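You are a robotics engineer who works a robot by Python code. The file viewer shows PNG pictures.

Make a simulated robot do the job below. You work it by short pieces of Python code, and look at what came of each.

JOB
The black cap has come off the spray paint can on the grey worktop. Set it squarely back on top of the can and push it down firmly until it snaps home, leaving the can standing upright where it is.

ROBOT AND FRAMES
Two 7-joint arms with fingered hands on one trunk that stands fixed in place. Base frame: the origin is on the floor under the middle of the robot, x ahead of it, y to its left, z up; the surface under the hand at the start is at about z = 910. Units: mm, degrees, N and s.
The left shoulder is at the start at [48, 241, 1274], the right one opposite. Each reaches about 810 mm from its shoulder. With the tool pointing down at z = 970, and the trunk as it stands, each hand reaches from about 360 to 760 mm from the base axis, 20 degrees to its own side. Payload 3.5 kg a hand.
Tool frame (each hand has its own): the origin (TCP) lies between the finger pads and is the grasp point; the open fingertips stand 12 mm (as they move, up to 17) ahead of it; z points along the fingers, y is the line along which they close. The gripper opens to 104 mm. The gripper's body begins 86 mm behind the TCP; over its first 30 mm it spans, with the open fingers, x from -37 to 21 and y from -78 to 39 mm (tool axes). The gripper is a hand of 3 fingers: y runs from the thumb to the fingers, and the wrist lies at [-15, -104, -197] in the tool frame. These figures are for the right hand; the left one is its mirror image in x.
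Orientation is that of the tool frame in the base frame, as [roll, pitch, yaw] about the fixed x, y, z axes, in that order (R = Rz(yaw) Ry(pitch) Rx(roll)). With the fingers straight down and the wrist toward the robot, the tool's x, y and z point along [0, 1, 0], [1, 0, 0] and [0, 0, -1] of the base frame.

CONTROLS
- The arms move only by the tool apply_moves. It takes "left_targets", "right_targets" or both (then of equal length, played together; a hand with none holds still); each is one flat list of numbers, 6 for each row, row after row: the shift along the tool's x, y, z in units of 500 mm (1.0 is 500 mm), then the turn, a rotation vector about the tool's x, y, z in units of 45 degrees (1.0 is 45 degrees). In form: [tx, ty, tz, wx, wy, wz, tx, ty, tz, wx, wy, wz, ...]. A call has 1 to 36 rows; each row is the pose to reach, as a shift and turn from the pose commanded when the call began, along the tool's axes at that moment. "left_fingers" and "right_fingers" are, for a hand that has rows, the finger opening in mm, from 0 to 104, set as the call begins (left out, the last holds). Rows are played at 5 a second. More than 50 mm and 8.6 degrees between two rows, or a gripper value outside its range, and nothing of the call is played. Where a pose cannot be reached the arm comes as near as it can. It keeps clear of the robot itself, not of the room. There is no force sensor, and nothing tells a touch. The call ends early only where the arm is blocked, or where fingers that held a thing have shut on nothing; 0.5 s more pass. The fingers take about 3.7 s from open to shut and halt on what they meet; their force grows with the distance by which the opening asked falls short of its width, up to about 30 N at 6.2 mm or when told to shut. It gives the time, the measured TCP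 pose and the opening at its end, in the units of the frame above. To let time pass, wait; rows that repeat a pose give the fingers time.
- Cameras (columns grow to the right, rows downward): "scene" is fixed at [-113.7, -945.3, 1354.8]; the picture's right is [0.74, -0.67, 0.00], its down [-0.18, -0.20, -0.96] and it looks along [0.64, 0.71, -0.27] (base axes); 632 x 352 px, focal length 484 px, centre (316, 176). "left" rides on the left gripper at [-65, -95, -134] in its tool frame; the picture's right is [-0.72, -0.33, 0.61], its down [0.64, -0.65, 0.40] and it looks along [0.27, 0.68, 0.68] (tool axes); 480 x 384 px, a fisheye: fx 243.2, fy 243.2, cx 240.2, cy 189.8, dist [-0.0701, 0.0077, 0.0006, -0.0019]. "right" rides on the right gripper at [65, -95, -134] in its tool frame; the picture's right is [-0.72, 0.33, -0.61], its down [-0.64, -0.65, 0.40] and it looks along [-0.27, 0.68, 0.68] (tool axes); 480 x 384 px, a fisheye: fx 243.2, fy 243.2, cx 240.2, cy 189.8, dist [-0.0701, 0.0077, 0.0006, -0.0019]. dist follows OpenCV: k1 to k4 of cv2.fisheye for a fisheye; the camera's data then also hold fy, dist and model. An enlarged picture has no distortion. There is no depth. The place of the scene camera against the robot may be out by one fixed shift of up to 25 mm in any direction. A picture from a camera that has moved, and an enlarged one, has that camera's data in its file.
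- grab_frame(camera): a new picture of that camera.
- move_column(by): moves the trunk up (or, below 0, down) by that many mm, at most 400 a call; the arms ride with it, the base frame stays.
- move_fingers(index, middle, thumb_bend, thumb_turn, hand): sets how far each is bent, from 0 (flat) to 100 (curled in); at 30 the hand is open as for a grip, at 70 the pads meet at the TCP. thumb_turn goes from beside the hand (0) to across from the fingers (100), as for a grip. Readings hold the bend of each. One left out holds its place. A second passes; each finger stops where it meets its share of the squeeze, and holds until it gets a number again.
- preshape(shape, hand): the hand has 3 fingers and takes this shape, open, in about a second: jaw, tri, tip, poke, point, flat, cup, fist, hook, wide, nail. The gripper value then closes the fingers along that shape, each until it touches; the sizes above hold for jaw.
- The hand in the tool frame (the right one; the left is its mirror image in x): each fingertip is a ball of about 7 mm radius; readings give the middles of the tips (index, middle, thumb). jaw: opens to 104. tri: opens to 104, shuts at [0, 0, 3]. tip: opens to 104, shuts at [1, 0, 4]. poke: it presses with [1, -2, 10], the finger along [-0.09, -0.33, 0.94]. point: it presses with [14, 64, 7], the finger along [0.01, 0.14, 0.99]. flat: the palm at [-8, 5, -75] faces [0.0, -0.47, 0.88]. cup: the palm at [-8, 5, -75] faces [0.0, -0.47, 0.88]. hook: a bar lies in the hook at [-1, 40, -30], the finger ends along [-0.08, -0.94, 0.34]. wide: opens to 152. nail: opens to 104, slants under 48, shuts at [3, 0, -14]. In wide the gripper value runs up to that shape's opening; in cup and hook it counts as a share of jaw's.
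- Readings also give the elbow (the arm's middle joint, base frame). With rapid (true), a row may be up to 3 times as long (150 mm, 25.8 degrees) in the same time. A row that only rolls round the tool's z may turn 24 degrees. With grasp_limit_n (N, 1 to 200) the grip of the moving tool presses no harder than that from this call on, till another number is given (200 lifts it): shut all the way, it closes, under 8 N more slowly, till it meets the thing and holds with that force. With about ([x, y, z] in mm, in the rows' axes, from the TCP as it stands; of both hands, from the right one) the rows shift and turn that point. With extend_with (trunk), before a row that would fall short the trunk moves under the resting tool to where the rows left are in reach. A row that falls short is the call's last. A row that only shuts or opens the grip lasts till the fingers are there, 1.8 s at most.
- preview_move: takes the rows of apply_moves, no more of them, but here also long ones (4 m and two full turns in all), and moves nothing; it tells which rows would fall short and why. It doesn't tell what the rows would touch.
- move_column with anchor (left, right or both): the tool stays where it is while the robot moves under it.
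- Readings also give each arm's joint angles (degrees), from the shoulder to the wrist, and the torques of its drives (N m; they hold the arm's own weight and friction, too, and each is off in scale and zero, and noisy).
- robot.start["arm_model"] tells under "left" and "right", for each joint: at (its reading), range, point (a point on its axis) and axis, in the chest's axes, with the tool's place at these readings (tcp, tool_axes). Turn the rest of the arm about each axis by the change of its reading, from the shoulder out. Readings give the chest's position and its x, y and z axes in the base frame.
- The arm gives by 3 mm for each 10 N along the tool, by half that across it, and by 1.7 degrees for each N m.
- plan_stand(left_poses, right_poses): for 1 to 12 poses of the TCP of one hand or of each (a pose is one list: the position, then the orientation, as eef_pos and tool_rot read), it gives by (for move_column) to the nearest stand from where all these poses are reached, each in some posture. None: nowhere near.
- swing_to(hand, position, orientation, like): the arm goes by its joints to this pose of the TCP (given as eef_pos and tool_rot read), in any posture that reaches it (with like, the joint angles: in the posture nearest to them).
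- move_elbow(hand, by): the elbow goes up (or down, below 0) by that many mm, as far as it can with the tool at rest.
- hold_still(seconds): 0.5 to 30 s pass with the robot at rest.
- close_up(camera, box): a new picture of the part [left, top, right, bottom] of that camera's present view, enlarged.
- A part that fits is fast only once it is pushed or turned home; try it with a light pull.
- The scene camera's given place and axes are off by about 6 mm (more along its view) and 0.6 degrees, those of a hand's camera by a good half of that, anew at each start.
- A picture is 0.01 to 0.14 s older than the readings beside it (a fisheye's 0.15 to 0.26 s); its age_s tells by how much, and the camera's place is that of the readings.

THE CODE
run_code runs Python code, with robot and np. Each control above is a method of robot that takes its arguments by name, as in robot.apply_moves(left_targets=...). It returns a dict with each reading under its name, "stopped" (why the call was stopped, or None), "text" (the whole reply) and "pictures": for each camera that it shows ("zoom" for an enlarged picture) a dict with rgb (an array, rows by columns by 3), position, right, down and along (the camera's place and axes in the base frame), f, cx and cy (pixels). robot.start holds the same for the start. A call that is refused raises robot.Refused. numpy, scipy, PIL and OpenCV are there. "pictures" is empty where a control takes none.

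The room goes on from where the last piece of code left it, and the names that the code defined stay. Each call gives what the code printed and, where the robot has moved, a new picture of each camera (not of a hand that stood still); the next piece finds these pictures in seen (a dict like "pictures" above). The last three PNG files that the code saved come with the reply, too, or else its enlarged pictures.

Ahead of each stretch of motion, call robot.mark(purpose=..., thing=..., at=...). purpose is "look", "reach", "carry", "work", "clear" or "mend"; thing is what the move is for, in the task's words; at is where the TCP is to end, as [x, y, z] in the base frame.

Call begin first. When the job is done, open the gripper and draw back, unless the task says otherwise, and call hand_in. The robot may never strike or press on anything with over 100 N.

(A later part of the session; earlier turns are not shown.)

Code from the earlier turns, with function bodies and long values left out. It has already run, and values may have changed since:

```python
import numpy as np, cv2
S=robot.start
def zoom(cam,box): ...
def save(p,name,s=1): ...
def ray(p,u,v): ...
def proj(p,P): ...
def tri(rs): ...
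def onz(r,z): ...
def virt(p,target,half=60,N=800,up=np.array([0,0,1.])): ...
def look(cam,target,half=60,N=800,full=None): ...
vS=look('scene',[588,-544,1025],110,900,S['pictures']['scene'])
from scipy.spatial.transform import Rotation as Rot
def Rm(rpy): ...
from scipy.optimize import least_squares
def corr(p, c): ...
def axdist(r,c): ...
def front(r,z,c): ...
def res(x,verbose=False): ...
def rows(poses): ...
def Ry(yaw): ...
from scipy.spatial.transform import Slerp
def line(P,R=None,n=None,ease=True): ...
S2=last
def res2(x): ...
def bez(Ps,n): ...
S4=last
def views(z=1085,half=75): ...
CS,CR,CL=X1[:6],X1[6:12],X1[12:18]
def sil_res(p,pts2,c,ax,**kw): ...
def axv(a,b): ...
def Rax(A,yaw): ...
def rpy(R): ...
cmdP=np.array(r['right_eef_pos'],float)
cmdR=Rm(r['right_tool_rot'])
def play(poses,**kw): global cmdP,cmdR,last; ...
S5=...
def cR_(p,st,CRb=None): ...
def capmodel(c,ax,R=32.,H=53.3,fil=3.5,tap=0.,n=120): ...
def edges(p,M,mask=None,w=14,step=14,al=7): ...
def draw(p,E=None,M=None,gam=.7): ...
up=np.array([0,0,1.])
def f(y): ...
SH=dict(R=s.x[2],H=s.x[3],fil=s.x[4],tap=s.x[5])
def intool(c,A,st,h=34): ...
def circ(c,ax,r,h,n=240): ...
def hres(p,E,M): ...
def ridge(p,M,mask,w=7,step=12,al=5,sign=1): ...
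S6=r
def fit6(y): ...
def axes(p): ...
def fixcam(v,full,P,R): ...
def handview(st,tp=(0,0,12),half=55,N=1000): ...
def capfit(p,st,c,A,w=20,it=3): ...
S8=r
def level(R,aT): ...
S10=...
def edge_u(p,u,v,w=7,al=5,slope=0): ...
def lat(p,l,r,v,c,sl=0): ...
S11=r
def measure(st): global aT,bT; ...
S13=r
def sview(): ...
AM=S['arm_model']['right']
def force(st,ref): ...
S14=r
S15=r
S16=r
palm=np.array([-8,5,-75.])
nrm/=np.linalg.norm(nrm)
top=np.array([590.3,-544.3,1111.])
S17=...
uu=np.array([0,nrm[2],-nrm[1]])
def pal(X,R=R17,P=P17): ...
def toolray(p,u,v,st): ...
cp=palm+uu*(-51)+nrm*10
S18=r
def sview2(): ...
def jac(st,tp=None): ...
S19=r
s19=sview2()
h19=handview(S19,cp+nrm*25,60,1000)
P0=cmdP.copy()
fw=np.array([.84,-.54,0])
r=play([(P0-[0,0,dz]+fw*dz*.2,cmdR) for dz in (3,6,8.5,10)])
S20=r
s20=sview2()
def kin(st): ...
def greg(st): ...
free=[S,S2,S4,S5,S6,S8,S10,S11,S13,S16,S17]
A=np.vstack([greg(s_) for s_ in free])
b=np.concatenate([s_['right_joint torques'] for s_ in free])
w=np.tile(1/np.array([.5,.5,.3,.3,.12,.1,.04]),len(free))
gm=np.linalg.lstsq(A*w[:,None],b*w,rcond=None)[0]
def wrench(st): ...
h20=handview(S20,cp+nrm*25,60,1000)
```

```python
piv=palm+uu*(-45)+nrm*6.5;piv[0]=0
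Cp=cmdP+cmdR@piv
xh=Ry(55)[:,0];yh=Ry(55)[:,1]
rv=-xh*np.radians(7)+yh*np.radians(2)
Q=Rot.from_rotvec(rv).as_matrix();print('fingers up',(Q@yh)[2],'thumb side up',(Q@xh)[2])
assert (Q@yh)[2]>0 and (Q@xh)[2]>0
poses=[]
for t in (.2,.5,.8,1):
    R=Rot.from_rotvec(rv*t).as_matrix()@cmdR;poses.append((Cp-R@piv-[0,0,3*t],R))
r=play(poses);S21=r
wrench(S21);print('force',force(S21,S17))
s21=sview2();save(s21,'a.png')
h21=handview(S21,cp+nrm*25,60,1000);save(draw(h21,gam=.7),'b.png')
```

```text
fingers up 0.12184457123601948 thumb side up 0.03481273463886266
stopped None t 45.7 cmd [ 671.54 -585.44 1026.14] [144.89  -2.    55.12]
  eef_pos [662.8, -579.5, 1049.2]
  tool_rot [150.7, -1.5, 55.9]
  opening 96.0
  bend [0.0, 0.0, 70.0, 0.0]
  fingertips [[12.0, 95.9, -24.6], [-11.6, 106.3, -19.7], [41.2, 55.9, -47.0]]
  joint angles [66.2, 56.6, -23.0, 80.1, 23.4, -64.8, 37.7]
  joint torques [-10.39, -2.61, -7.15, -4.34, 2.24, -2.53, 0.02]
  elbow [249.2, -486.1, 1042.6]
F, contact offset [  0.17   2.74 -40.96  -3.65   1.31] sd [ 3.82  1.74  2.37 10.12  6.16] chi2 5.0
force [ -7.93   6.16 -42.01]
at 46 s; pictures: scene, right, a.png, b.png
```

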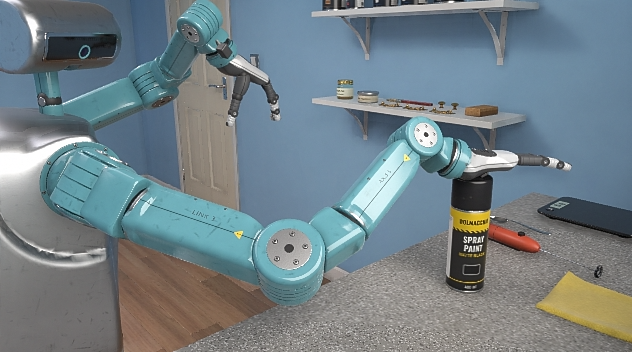

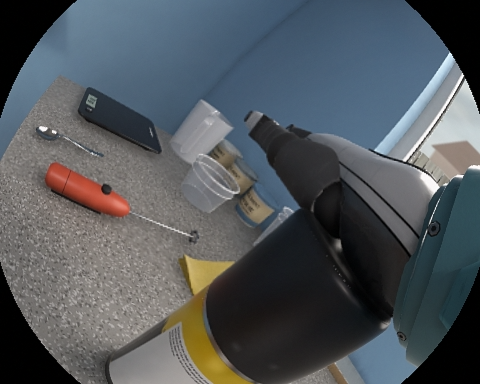

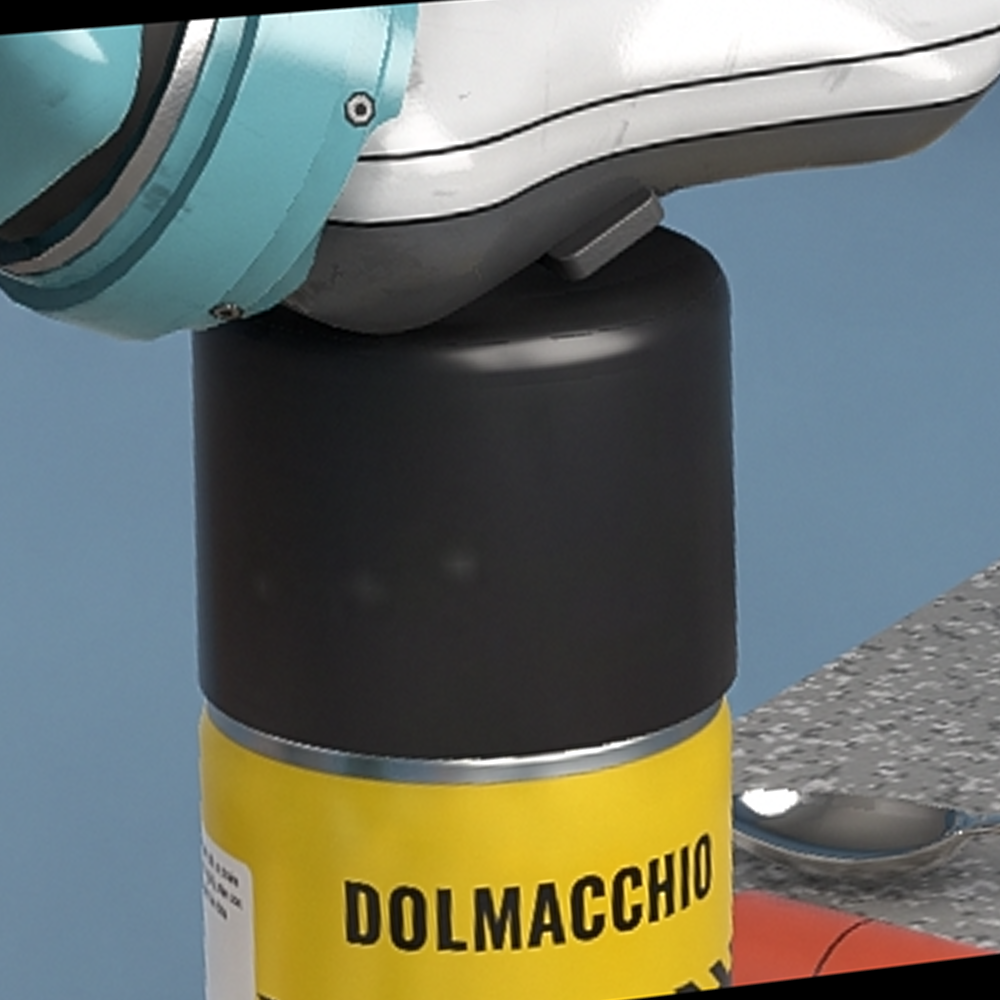

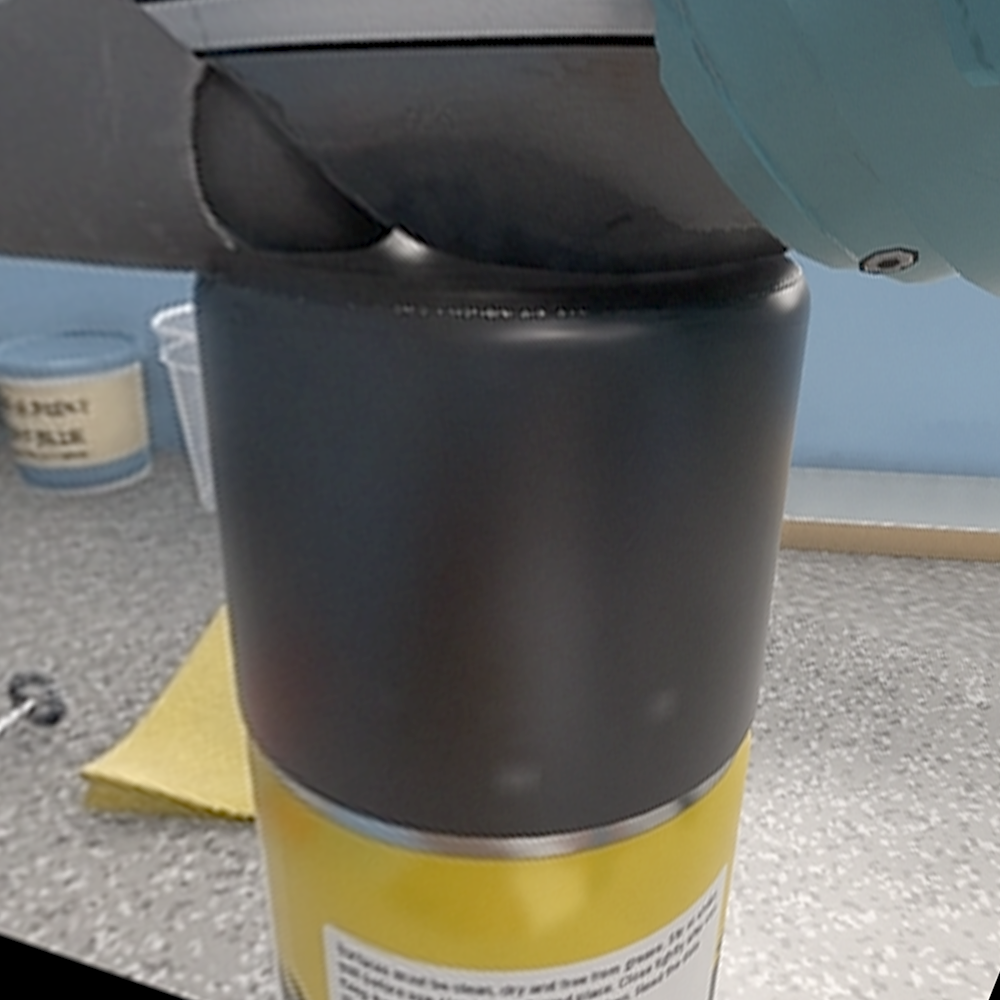

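```python
P0=cmdP.copy();fw=np.array([.55,-.83,0])
r=play([(P0-[0,0,dz]+fw*l,cmdR) for dz,l in ((2,2),(5,3.8),(8,4.6),(10.5,5.2),(10.5,5.2))]);S22=r
wrench(S22);print('force',force(S22,S17))
s22=sview2();save(s22,'a.png')
```

```text
stopped stopped in row 5 (right hand): the arm was blocked; the commanded pose is now the measured one t 46.9 cmd [ 666.6 -582.4 1046.1] [153.5  -1.   56. ]
  eef_pos [666.6, -582.4, 1046.1]
  tool_rot [153.5, -1.0, 56.0]
  opening 96.0
  bend [0.0, 0.0, 32.0, 0.0]
  fingertips [[12.0, 95.9, -24.6], [-11.6, 106.3, -19.7], [42.3, 56.4, -46.8]]
  joint angles [69.5, 55.4, -23.9, 77.1, 25.1, -67.1, 34.5]
  joint torques [10.7, 4.68, 3.12, 2.04, 0.03, 0.02, 0.03]
  elbow [261.0, -483.6, 1046.5]
F, contact offset [   0.97   -0.38   -1.27  579.41 -219.68] sd [  2.53   1.01   1.22 743.72 309.64] chi2 0.4
force [-2.68  2.61 -1.82]
at 47 s; pictures: scene, right, a.png
```

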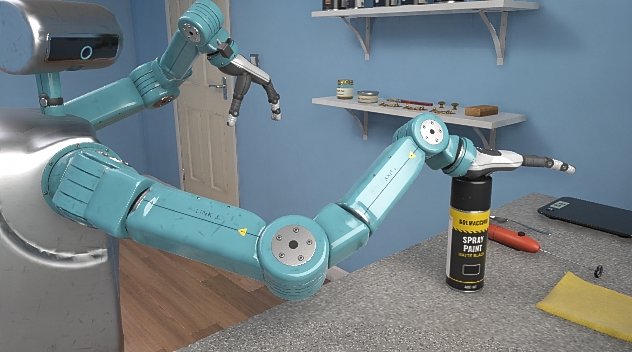

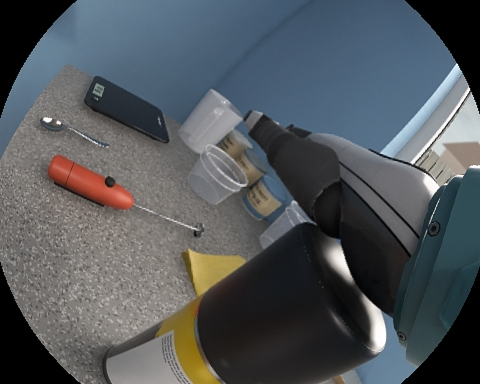

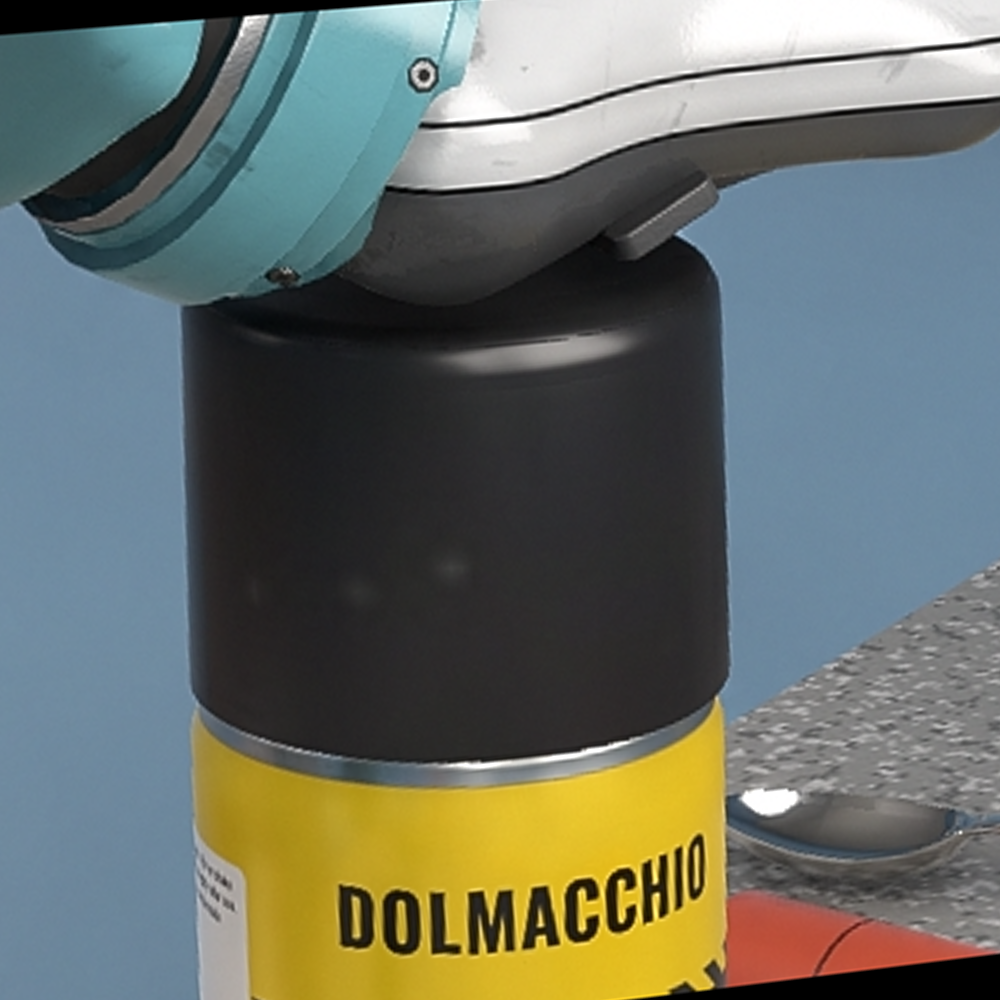

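```python
Rq=Ry(55)
Pt=np.array([590.1,-544.3,1137])+Rq@np.array([0.5,1.0,0])+[0.2,1.0,0]
robot.mark(purpose='clear',thing='black cap',at=[float(v) for v in Pt])
P0=cmdP.copy();Rs=cmdR.copy()
poses=[(P0+[0,0,3],Rs),(P0+[0,0,10],Rs)]
sl=Slerp([0,1],Rot.from_matrix([Rs,Rq]))
for t in (.1,.27,.48,.68,.85,.96,1): poses.append((P0+[0,0,10]+(Pt-P0-[0,0,10])*t,sl(t).as_matrix()))
r=play(poses);S23=r
r=robot.preshape(shape='jaw',hand='right');print(r['stopped'],r['right_opening'],r['right_fingertips'],r['right_eef_pos']);S23=r
s23=sview2();save(s23,'a.png')
h23=handview(S23,(0,0,40),75,1000);save(h23,'b.png')
```

```text
stopped None t 49.4 cmd [ 591.41 -543.46 1137.  ] [180.   0.  55.]
  eef_pos [588.8, -543.0, 1131.7]
  tool_rot [177.6, 0.0, 55.1]
  opening 96.0
  bend [0.0, 0.0, 70.0, 0.0]
  fingertips [[12.0, 95.9, -24.6], [-11.6, 106.3, -19.7], [40.4, 55.8, -47.1]]
  joint angles [95.0, 50.6, -27.0, 69.1, 33.5, -104.4, 22.1]
  joint torques [13.11, -0.02, 2.47, 2.56, -0.16, 0.66, 0.15]
  elbow [295.8, -462.7, 1126.3]
None 97.5 [[6.5, 59.1, 1.8], [-10.9, 63.4, 3.4], [9.4, -52.0, 4.0]] [589.1, -542.9, 1131.6]
at 50 s; pictures: scene, right, a.png, b.png
```

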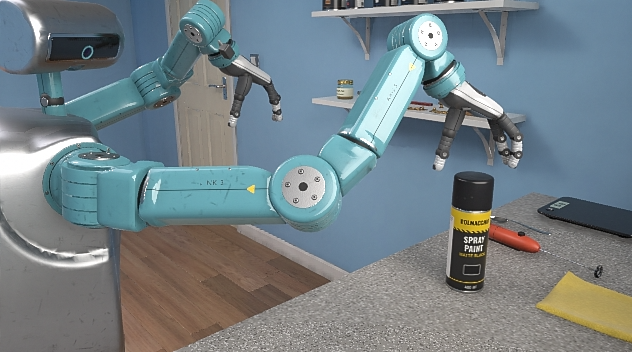

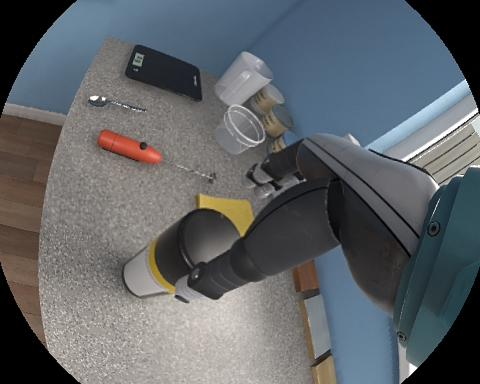

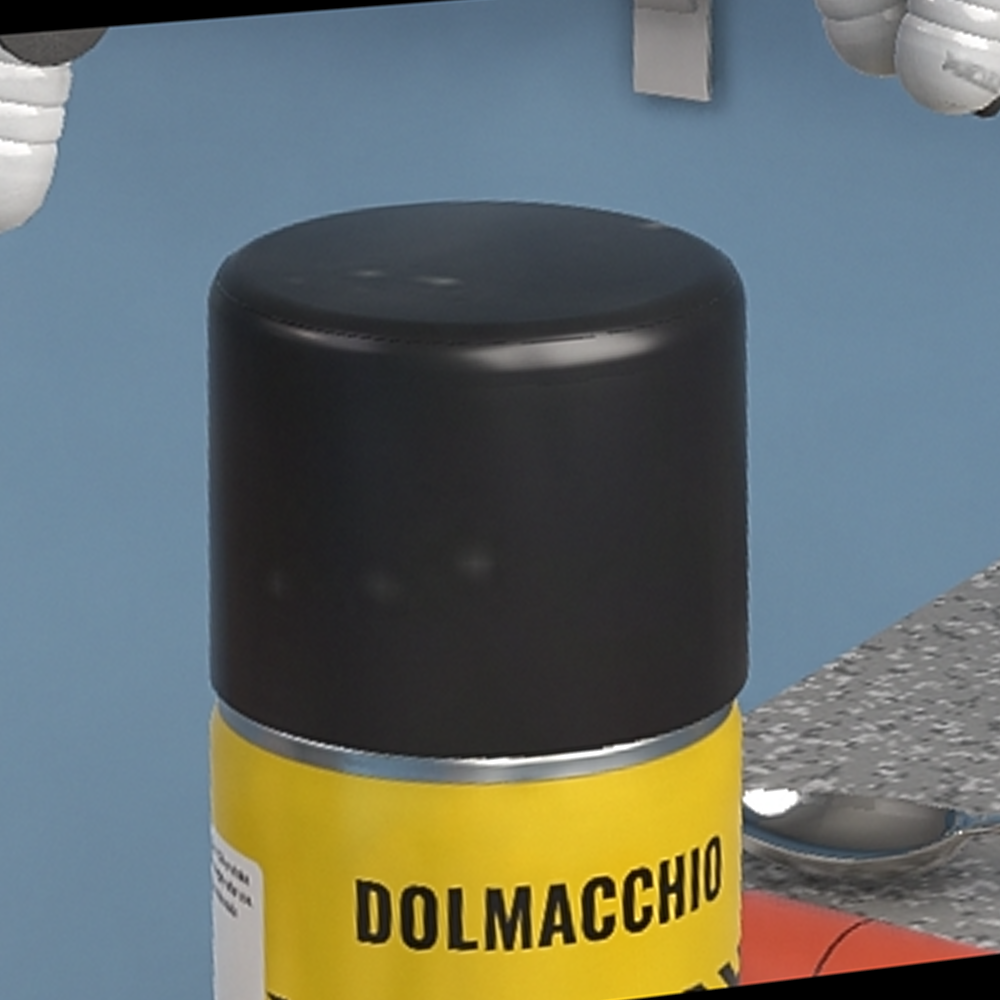

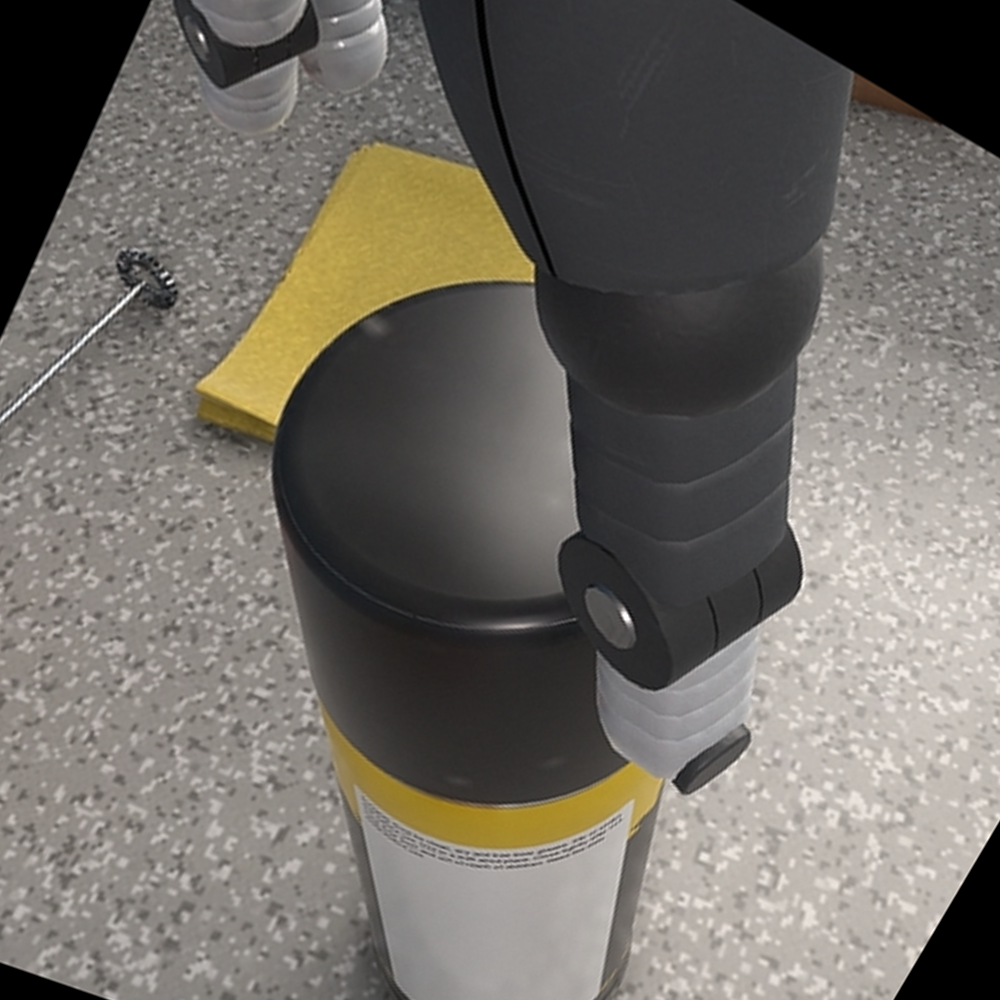

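```python
cmdP=np.array(S23['right_eef_pos'])+[0.3,0.8,1.6];cmdR=Rm(np.array(S23['right_tool_rot'])+[-0.15,-0.05,0.1])
Pg=np.array([591.0,-543.4,1093.5])
robot.mark(purpose='reach',thing='black cap',at=[float(v) for v in Pg])
r=play(line(Pg,Ry(55),6),right_fingers=76,grasp_limit_n=5);S24=r
p24=handview(S24)
y24,E24=capfit(p24,S24,np.array([589.8,-544.3,1058.7]),up)
save(draw(p24,E24,[capmodel(y24[:3],axv(*y24[3:5]),**SH)]),'b.png')
s24=sview2();save(s24,'a.png')
def baseview(): return corr(look('scene',np.array([591.5,-544.3,925])+[5,-7,28],45,700),CS)
b24=baseview()
```

```text
stopped None t 52.1 cmd [ 591.  -543.4 1093.5] [180.   0.  55.]
  eef_pos [591.6, -544.6, 1093.2]
  tool_rot [-180.0, -0.4, 54.6]
  opening 75.1
  bend [41.0, 41.0, 41.0, 99.0]
  fingertips [[5.6, 45.6, 4.0], [-10.8, 45.4, 4.0], [0.2, -46.4, 3.0]]
  joint angles [88.8, 51.7, -25.3, 70.5, 35.1, -102.7, 24.1]
  joint torques [12.28, 1.19, 2.86, 3.15, -0.1, 0.49, 0.19]
  elbow [288.5, -472.5, 1101.0]
fit [ 592.67 -543.77 1058.56   -0.63    0.87] 0.553229417959642 (array([ 1.5 , -0.21,  0.65]), array([ 0.74, -1.02]))
at 52 s; pictures: scene, right, b.png, a.png
```

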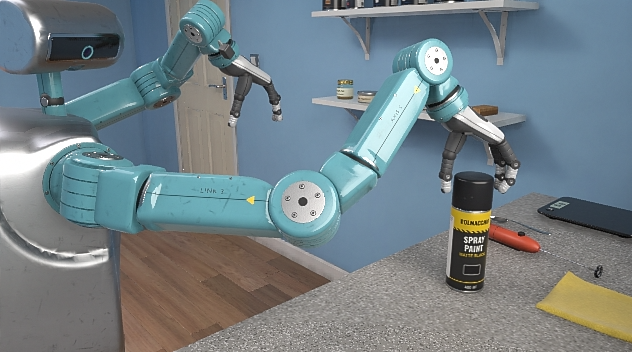

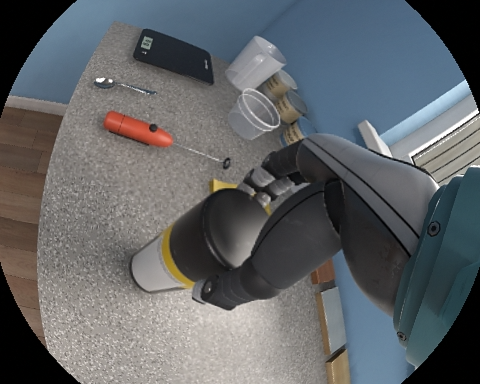

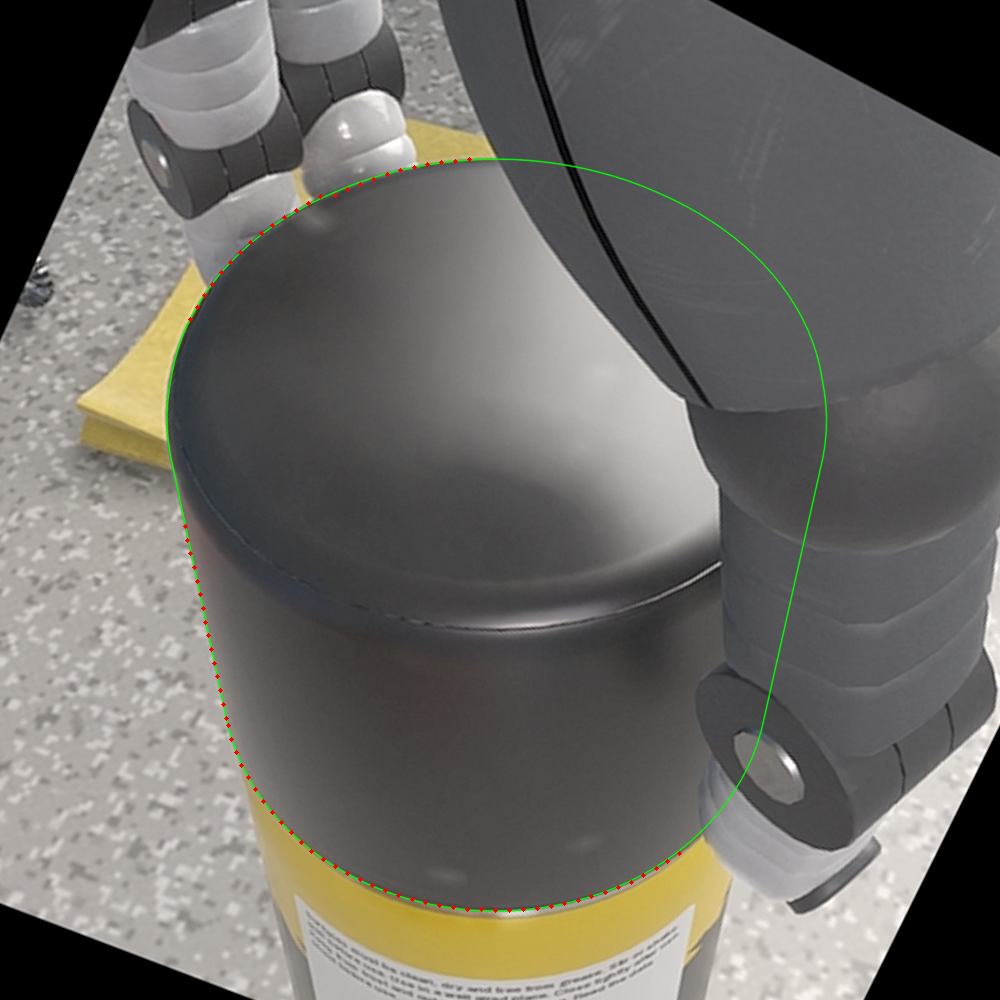

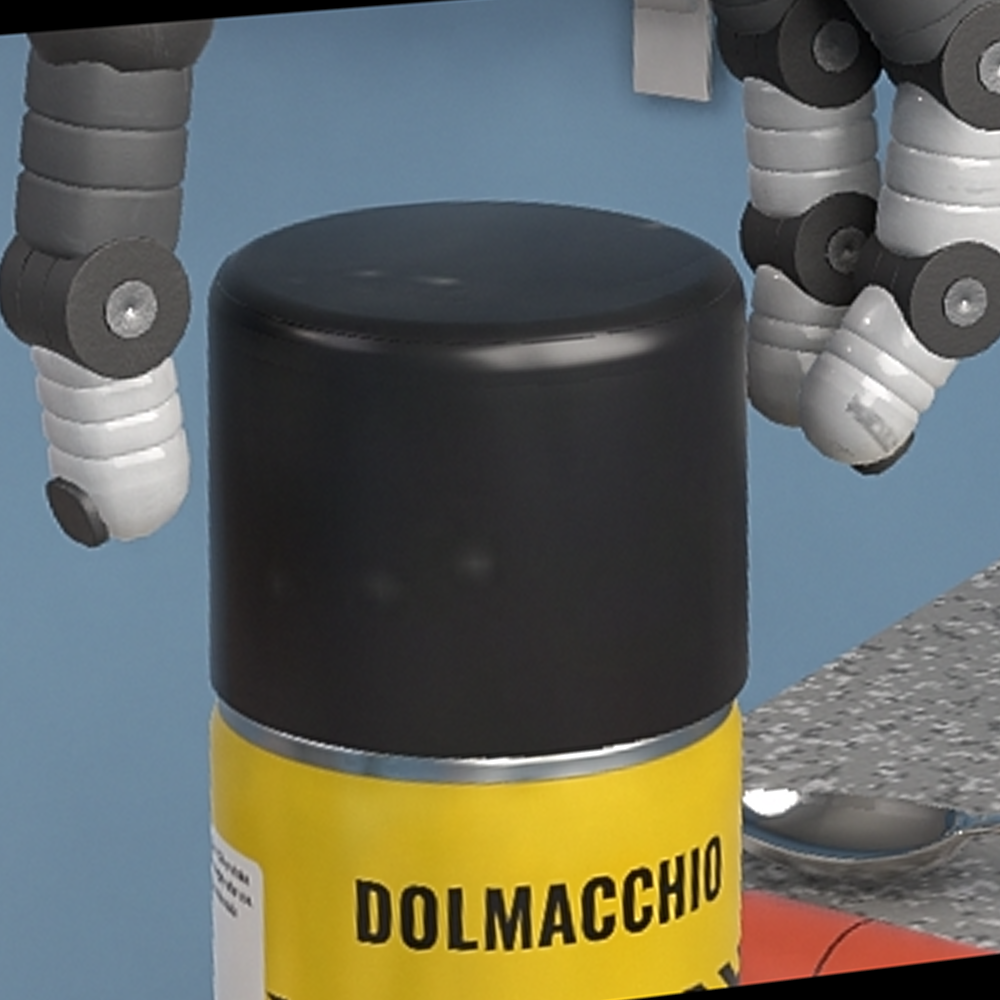

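```python
P0=cmdP+cmdR@np.array([2.0,0.6,0])
robot.mark(purpose='work',thing='black cap',at=[float(v) for v in P0+[0,0,7]])
r=play([(P0,cmdR)]*8+[(P0+[0,0,dz],cmdR) for dz in (1.5,3.5,5.5,7)],right_fingers=0,grasp_limit_n=5);S25=r
wrench(S25)
s25=sview2();save(s25,'a.png')
b25=baseview();save(np.hstack([b24['rgb'],b25['rgb']]),'b.png')
```

```text
stopped None t 55.0 cmd [ 592.64 -542.11 1100.5 ] [180.   0.  55.]
  eef_pos [592.4, -544.0, 1097.4]
  tool_rot [-179.9, -0.4, 54.6]
  opening 60.0
  bend [47.0, 47.0, 47.0, 99.0]
  fingertips [[6.6, 37.5, 2.9], [-11.5, 37.5, 4.1], [0.3, -38.9, 2.5]]
  joint angles [90.0, 51.1, -25.7, 69.6, 34.6, -103.1, 23.8]
  joint torques [15.26, 2.05, 3.67, 4.05, -0.17, 0.91, 0.23]
  elbow [291.8, -469.6, 1109.4]
F, contact offset [-2.5   0.71  4.44 80.4  -9.13] sd [  2.66   1.11   2.   181.04  69.  ] chi2 0.7
at 55 s; pictures: scene, right, a.png, b.png
```

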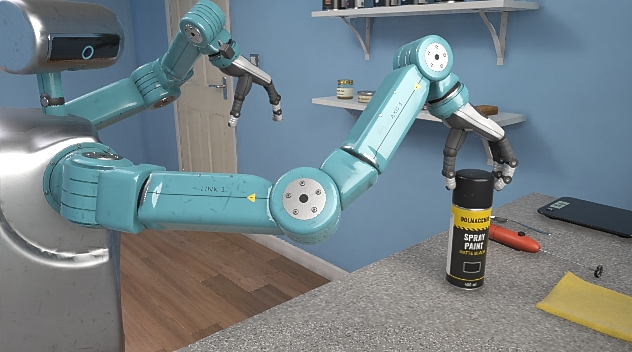

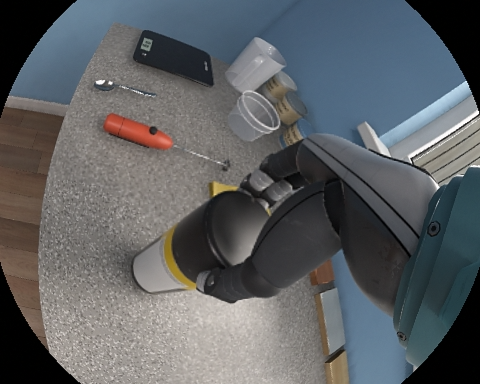

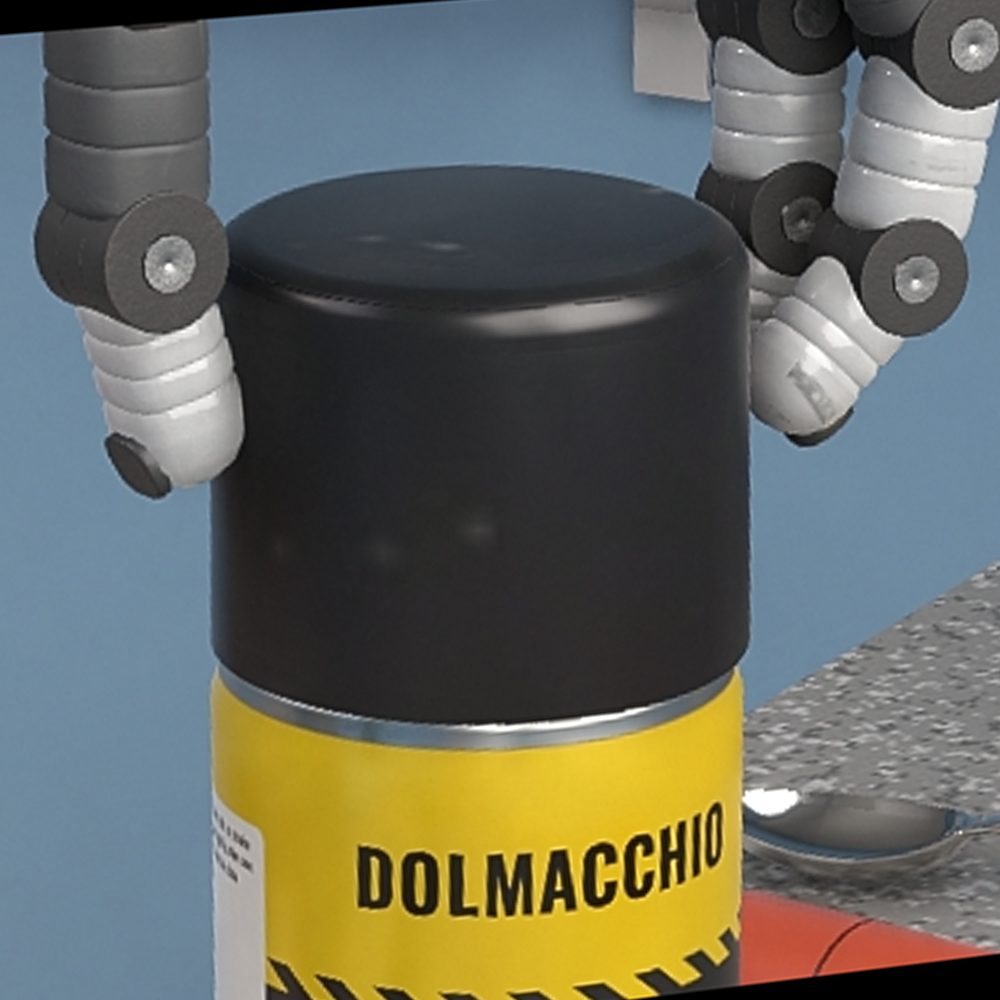

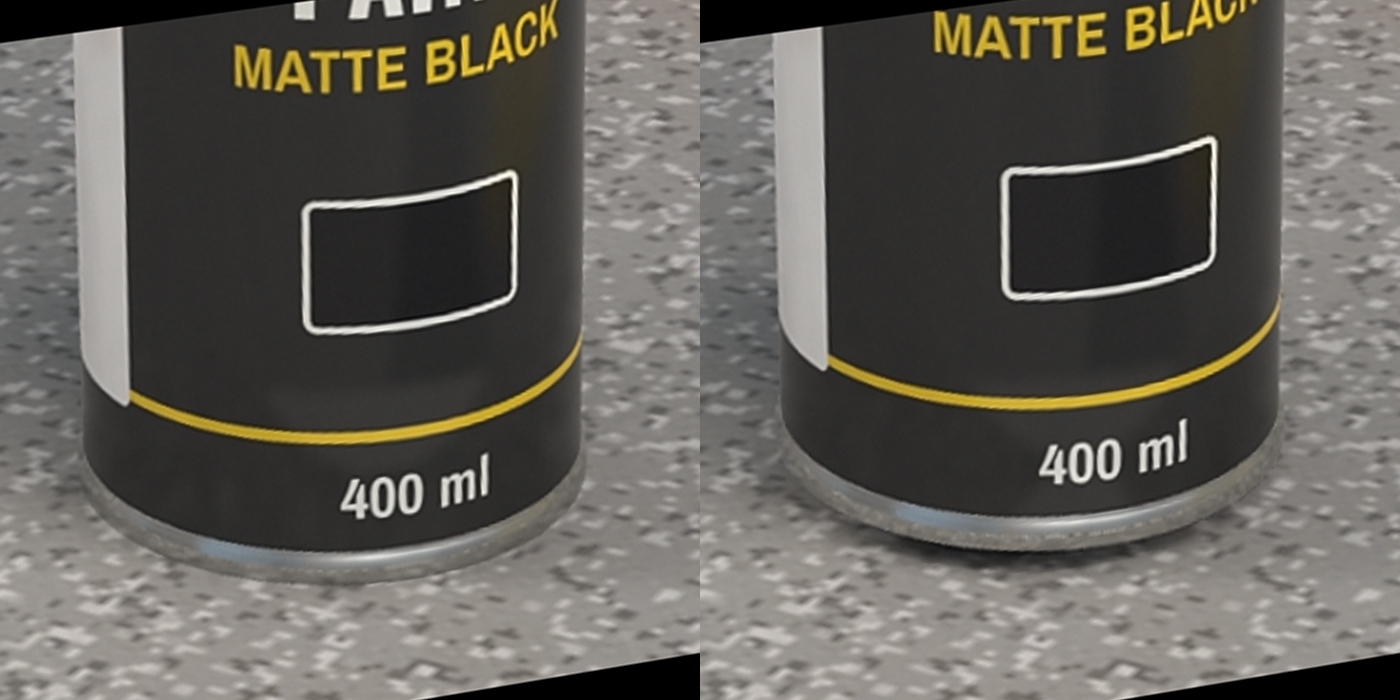

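```python
P1=cmdP.copy()
robot.mark(purpose='work',thing='spray paint can',at=[float(v) for v in P1-[0,0,7.5]])
r=play([(P1-[0,0,dz],cmdR) for dz in (2,4.5,6.5,7.5)]);wrench(r)
P0=cmdP.copy();Pe=P0+[-70,30,110]
robot.mark(purpose='clear',thing='black cap',at=[float(v) for v in Pe])
path=bez([P0,P0+[0,0,70],Pe+[55,-24,-15],Pe],7)
print(path-P0)
r=play([(P0,cmdR)]*5+[(p,cmdR) for p in path],right_fingers=104);S26=r
s26=sview2();save(s26,'a.png')
vE=look('scene',[588,-544,1025],110,900)
save(np.hstack([vS['rgb'][:,200:750],vE['rgb'][:,200:750]]),'b.png')
```

```text
stopped None t 56.3 cmd [ 592.64 -542.11 1093.  ] [180.   0.  55.]
  eef_pos [591.9, -543.5, 1092.6]
  tool_rot [179.9, -0.4, 54.6]
  opening 59.9
  bend [47.0, 47.0, 47.0, 99.0]
  fingertips [[6.6, 37.5, 2.9], [-11.5, 37.5, 4.1], [0.3, -38.9, 2.5]]
  joint angles [88.9, 51.4, -25.4, 70.2, 34.8, -102.5, 24.2]
  joint torques [11.71, 1.43, 2.57, 2.6, -0.18, 0.26, 0.15]
  elbow [288.1, -467.4, 1100.0]
F, contact offset [-0.9  -0.21 -1.19 23.65 -8.51] sd [  2.01   0.52   1.54 439.8   53.81] chi2 0.7
[[ -0.06   0.02   7.41]
 [ -1.06   0.43  28.13]
 [ -6.29   2.6   57.52]
 [-22.19   9.32  85.58]
 [-45.44  19.32 101.38]
 [-63.44  27.14 108.1 ]
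 [-70.    30.   110.  ]]
stopped None t 60.8 cmd [ 522.64 -512.11 1203.  ] [180.   0.  55.]
  eef_pos [522.1, -512.7, 1202.8]
  tool_rot [-180.0, -0.3, 54.6]
  opening 96.4
  bend [30.0, 31.0, 34.0, 97.0]
  fingertips [[6.0, 59.0, 2.7], [-11.6, 58.9, 4.1], [0.8, -59.9, 2.2]]
  joint angles [114.1, 58.8, -47.0, 77.0, 51.2, -115.1, 31.7]
  joint torques [10.56, -3.32, 3.3, 1.0, -0.11, 0.55, 0.12]
  elbow [257.6, -488.7, 1176.2]
at 63 s; pictures: scene, right, a.png, b.png
```

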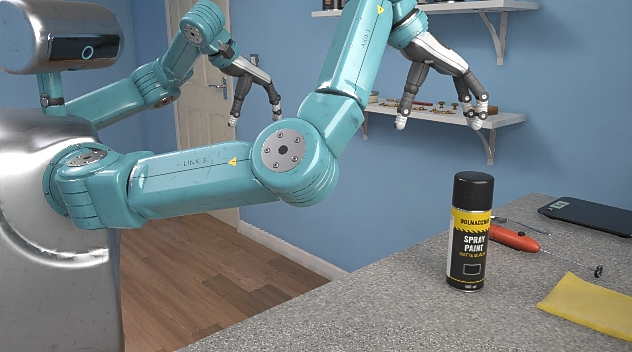

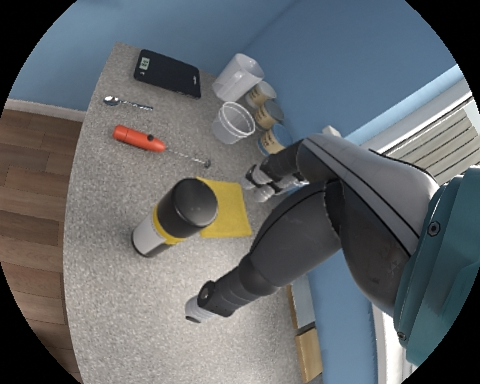

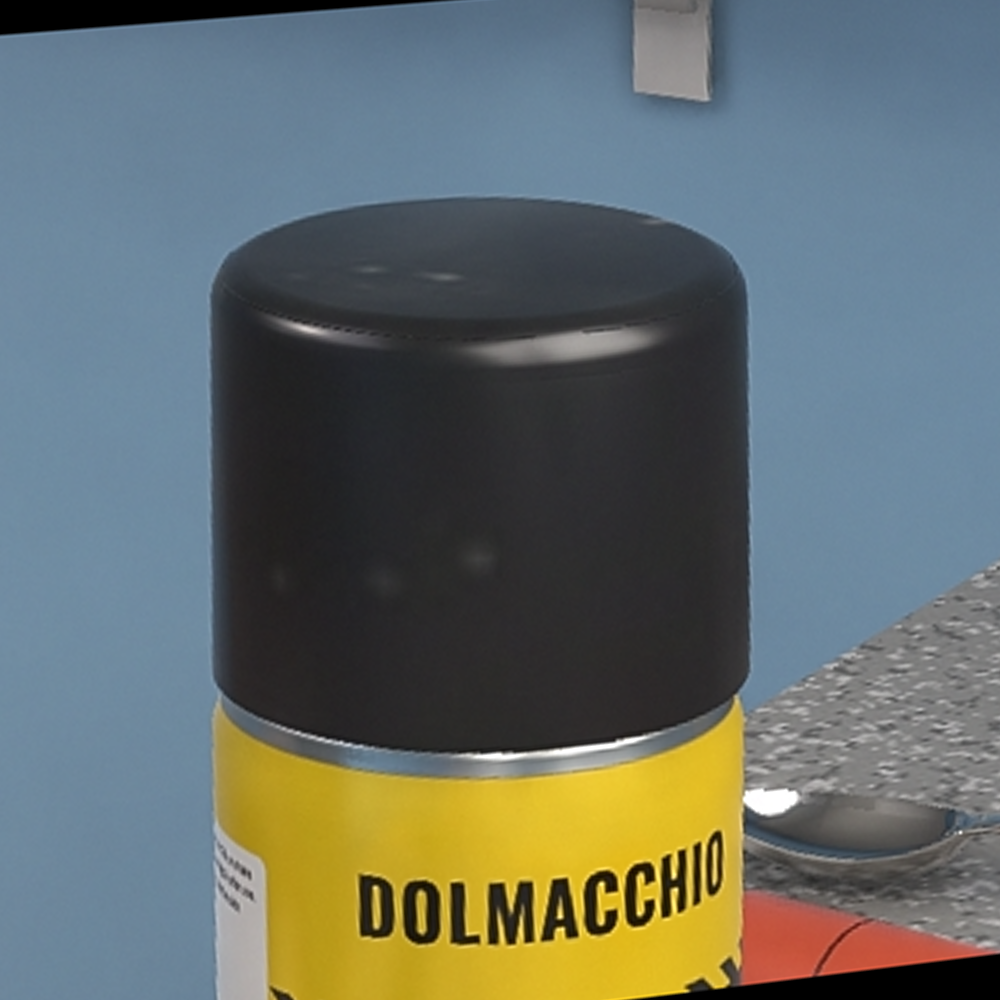

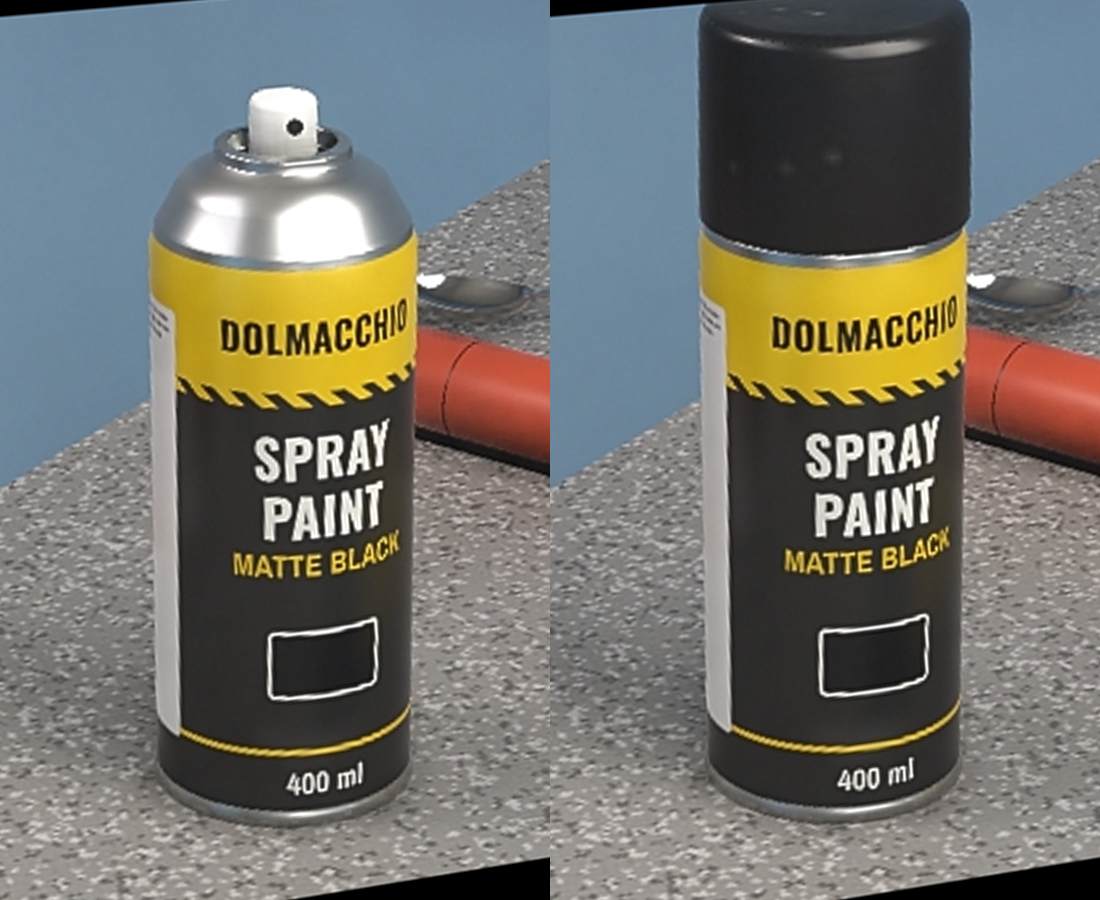

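Request:
hand_in()

```text
Handed in.
```

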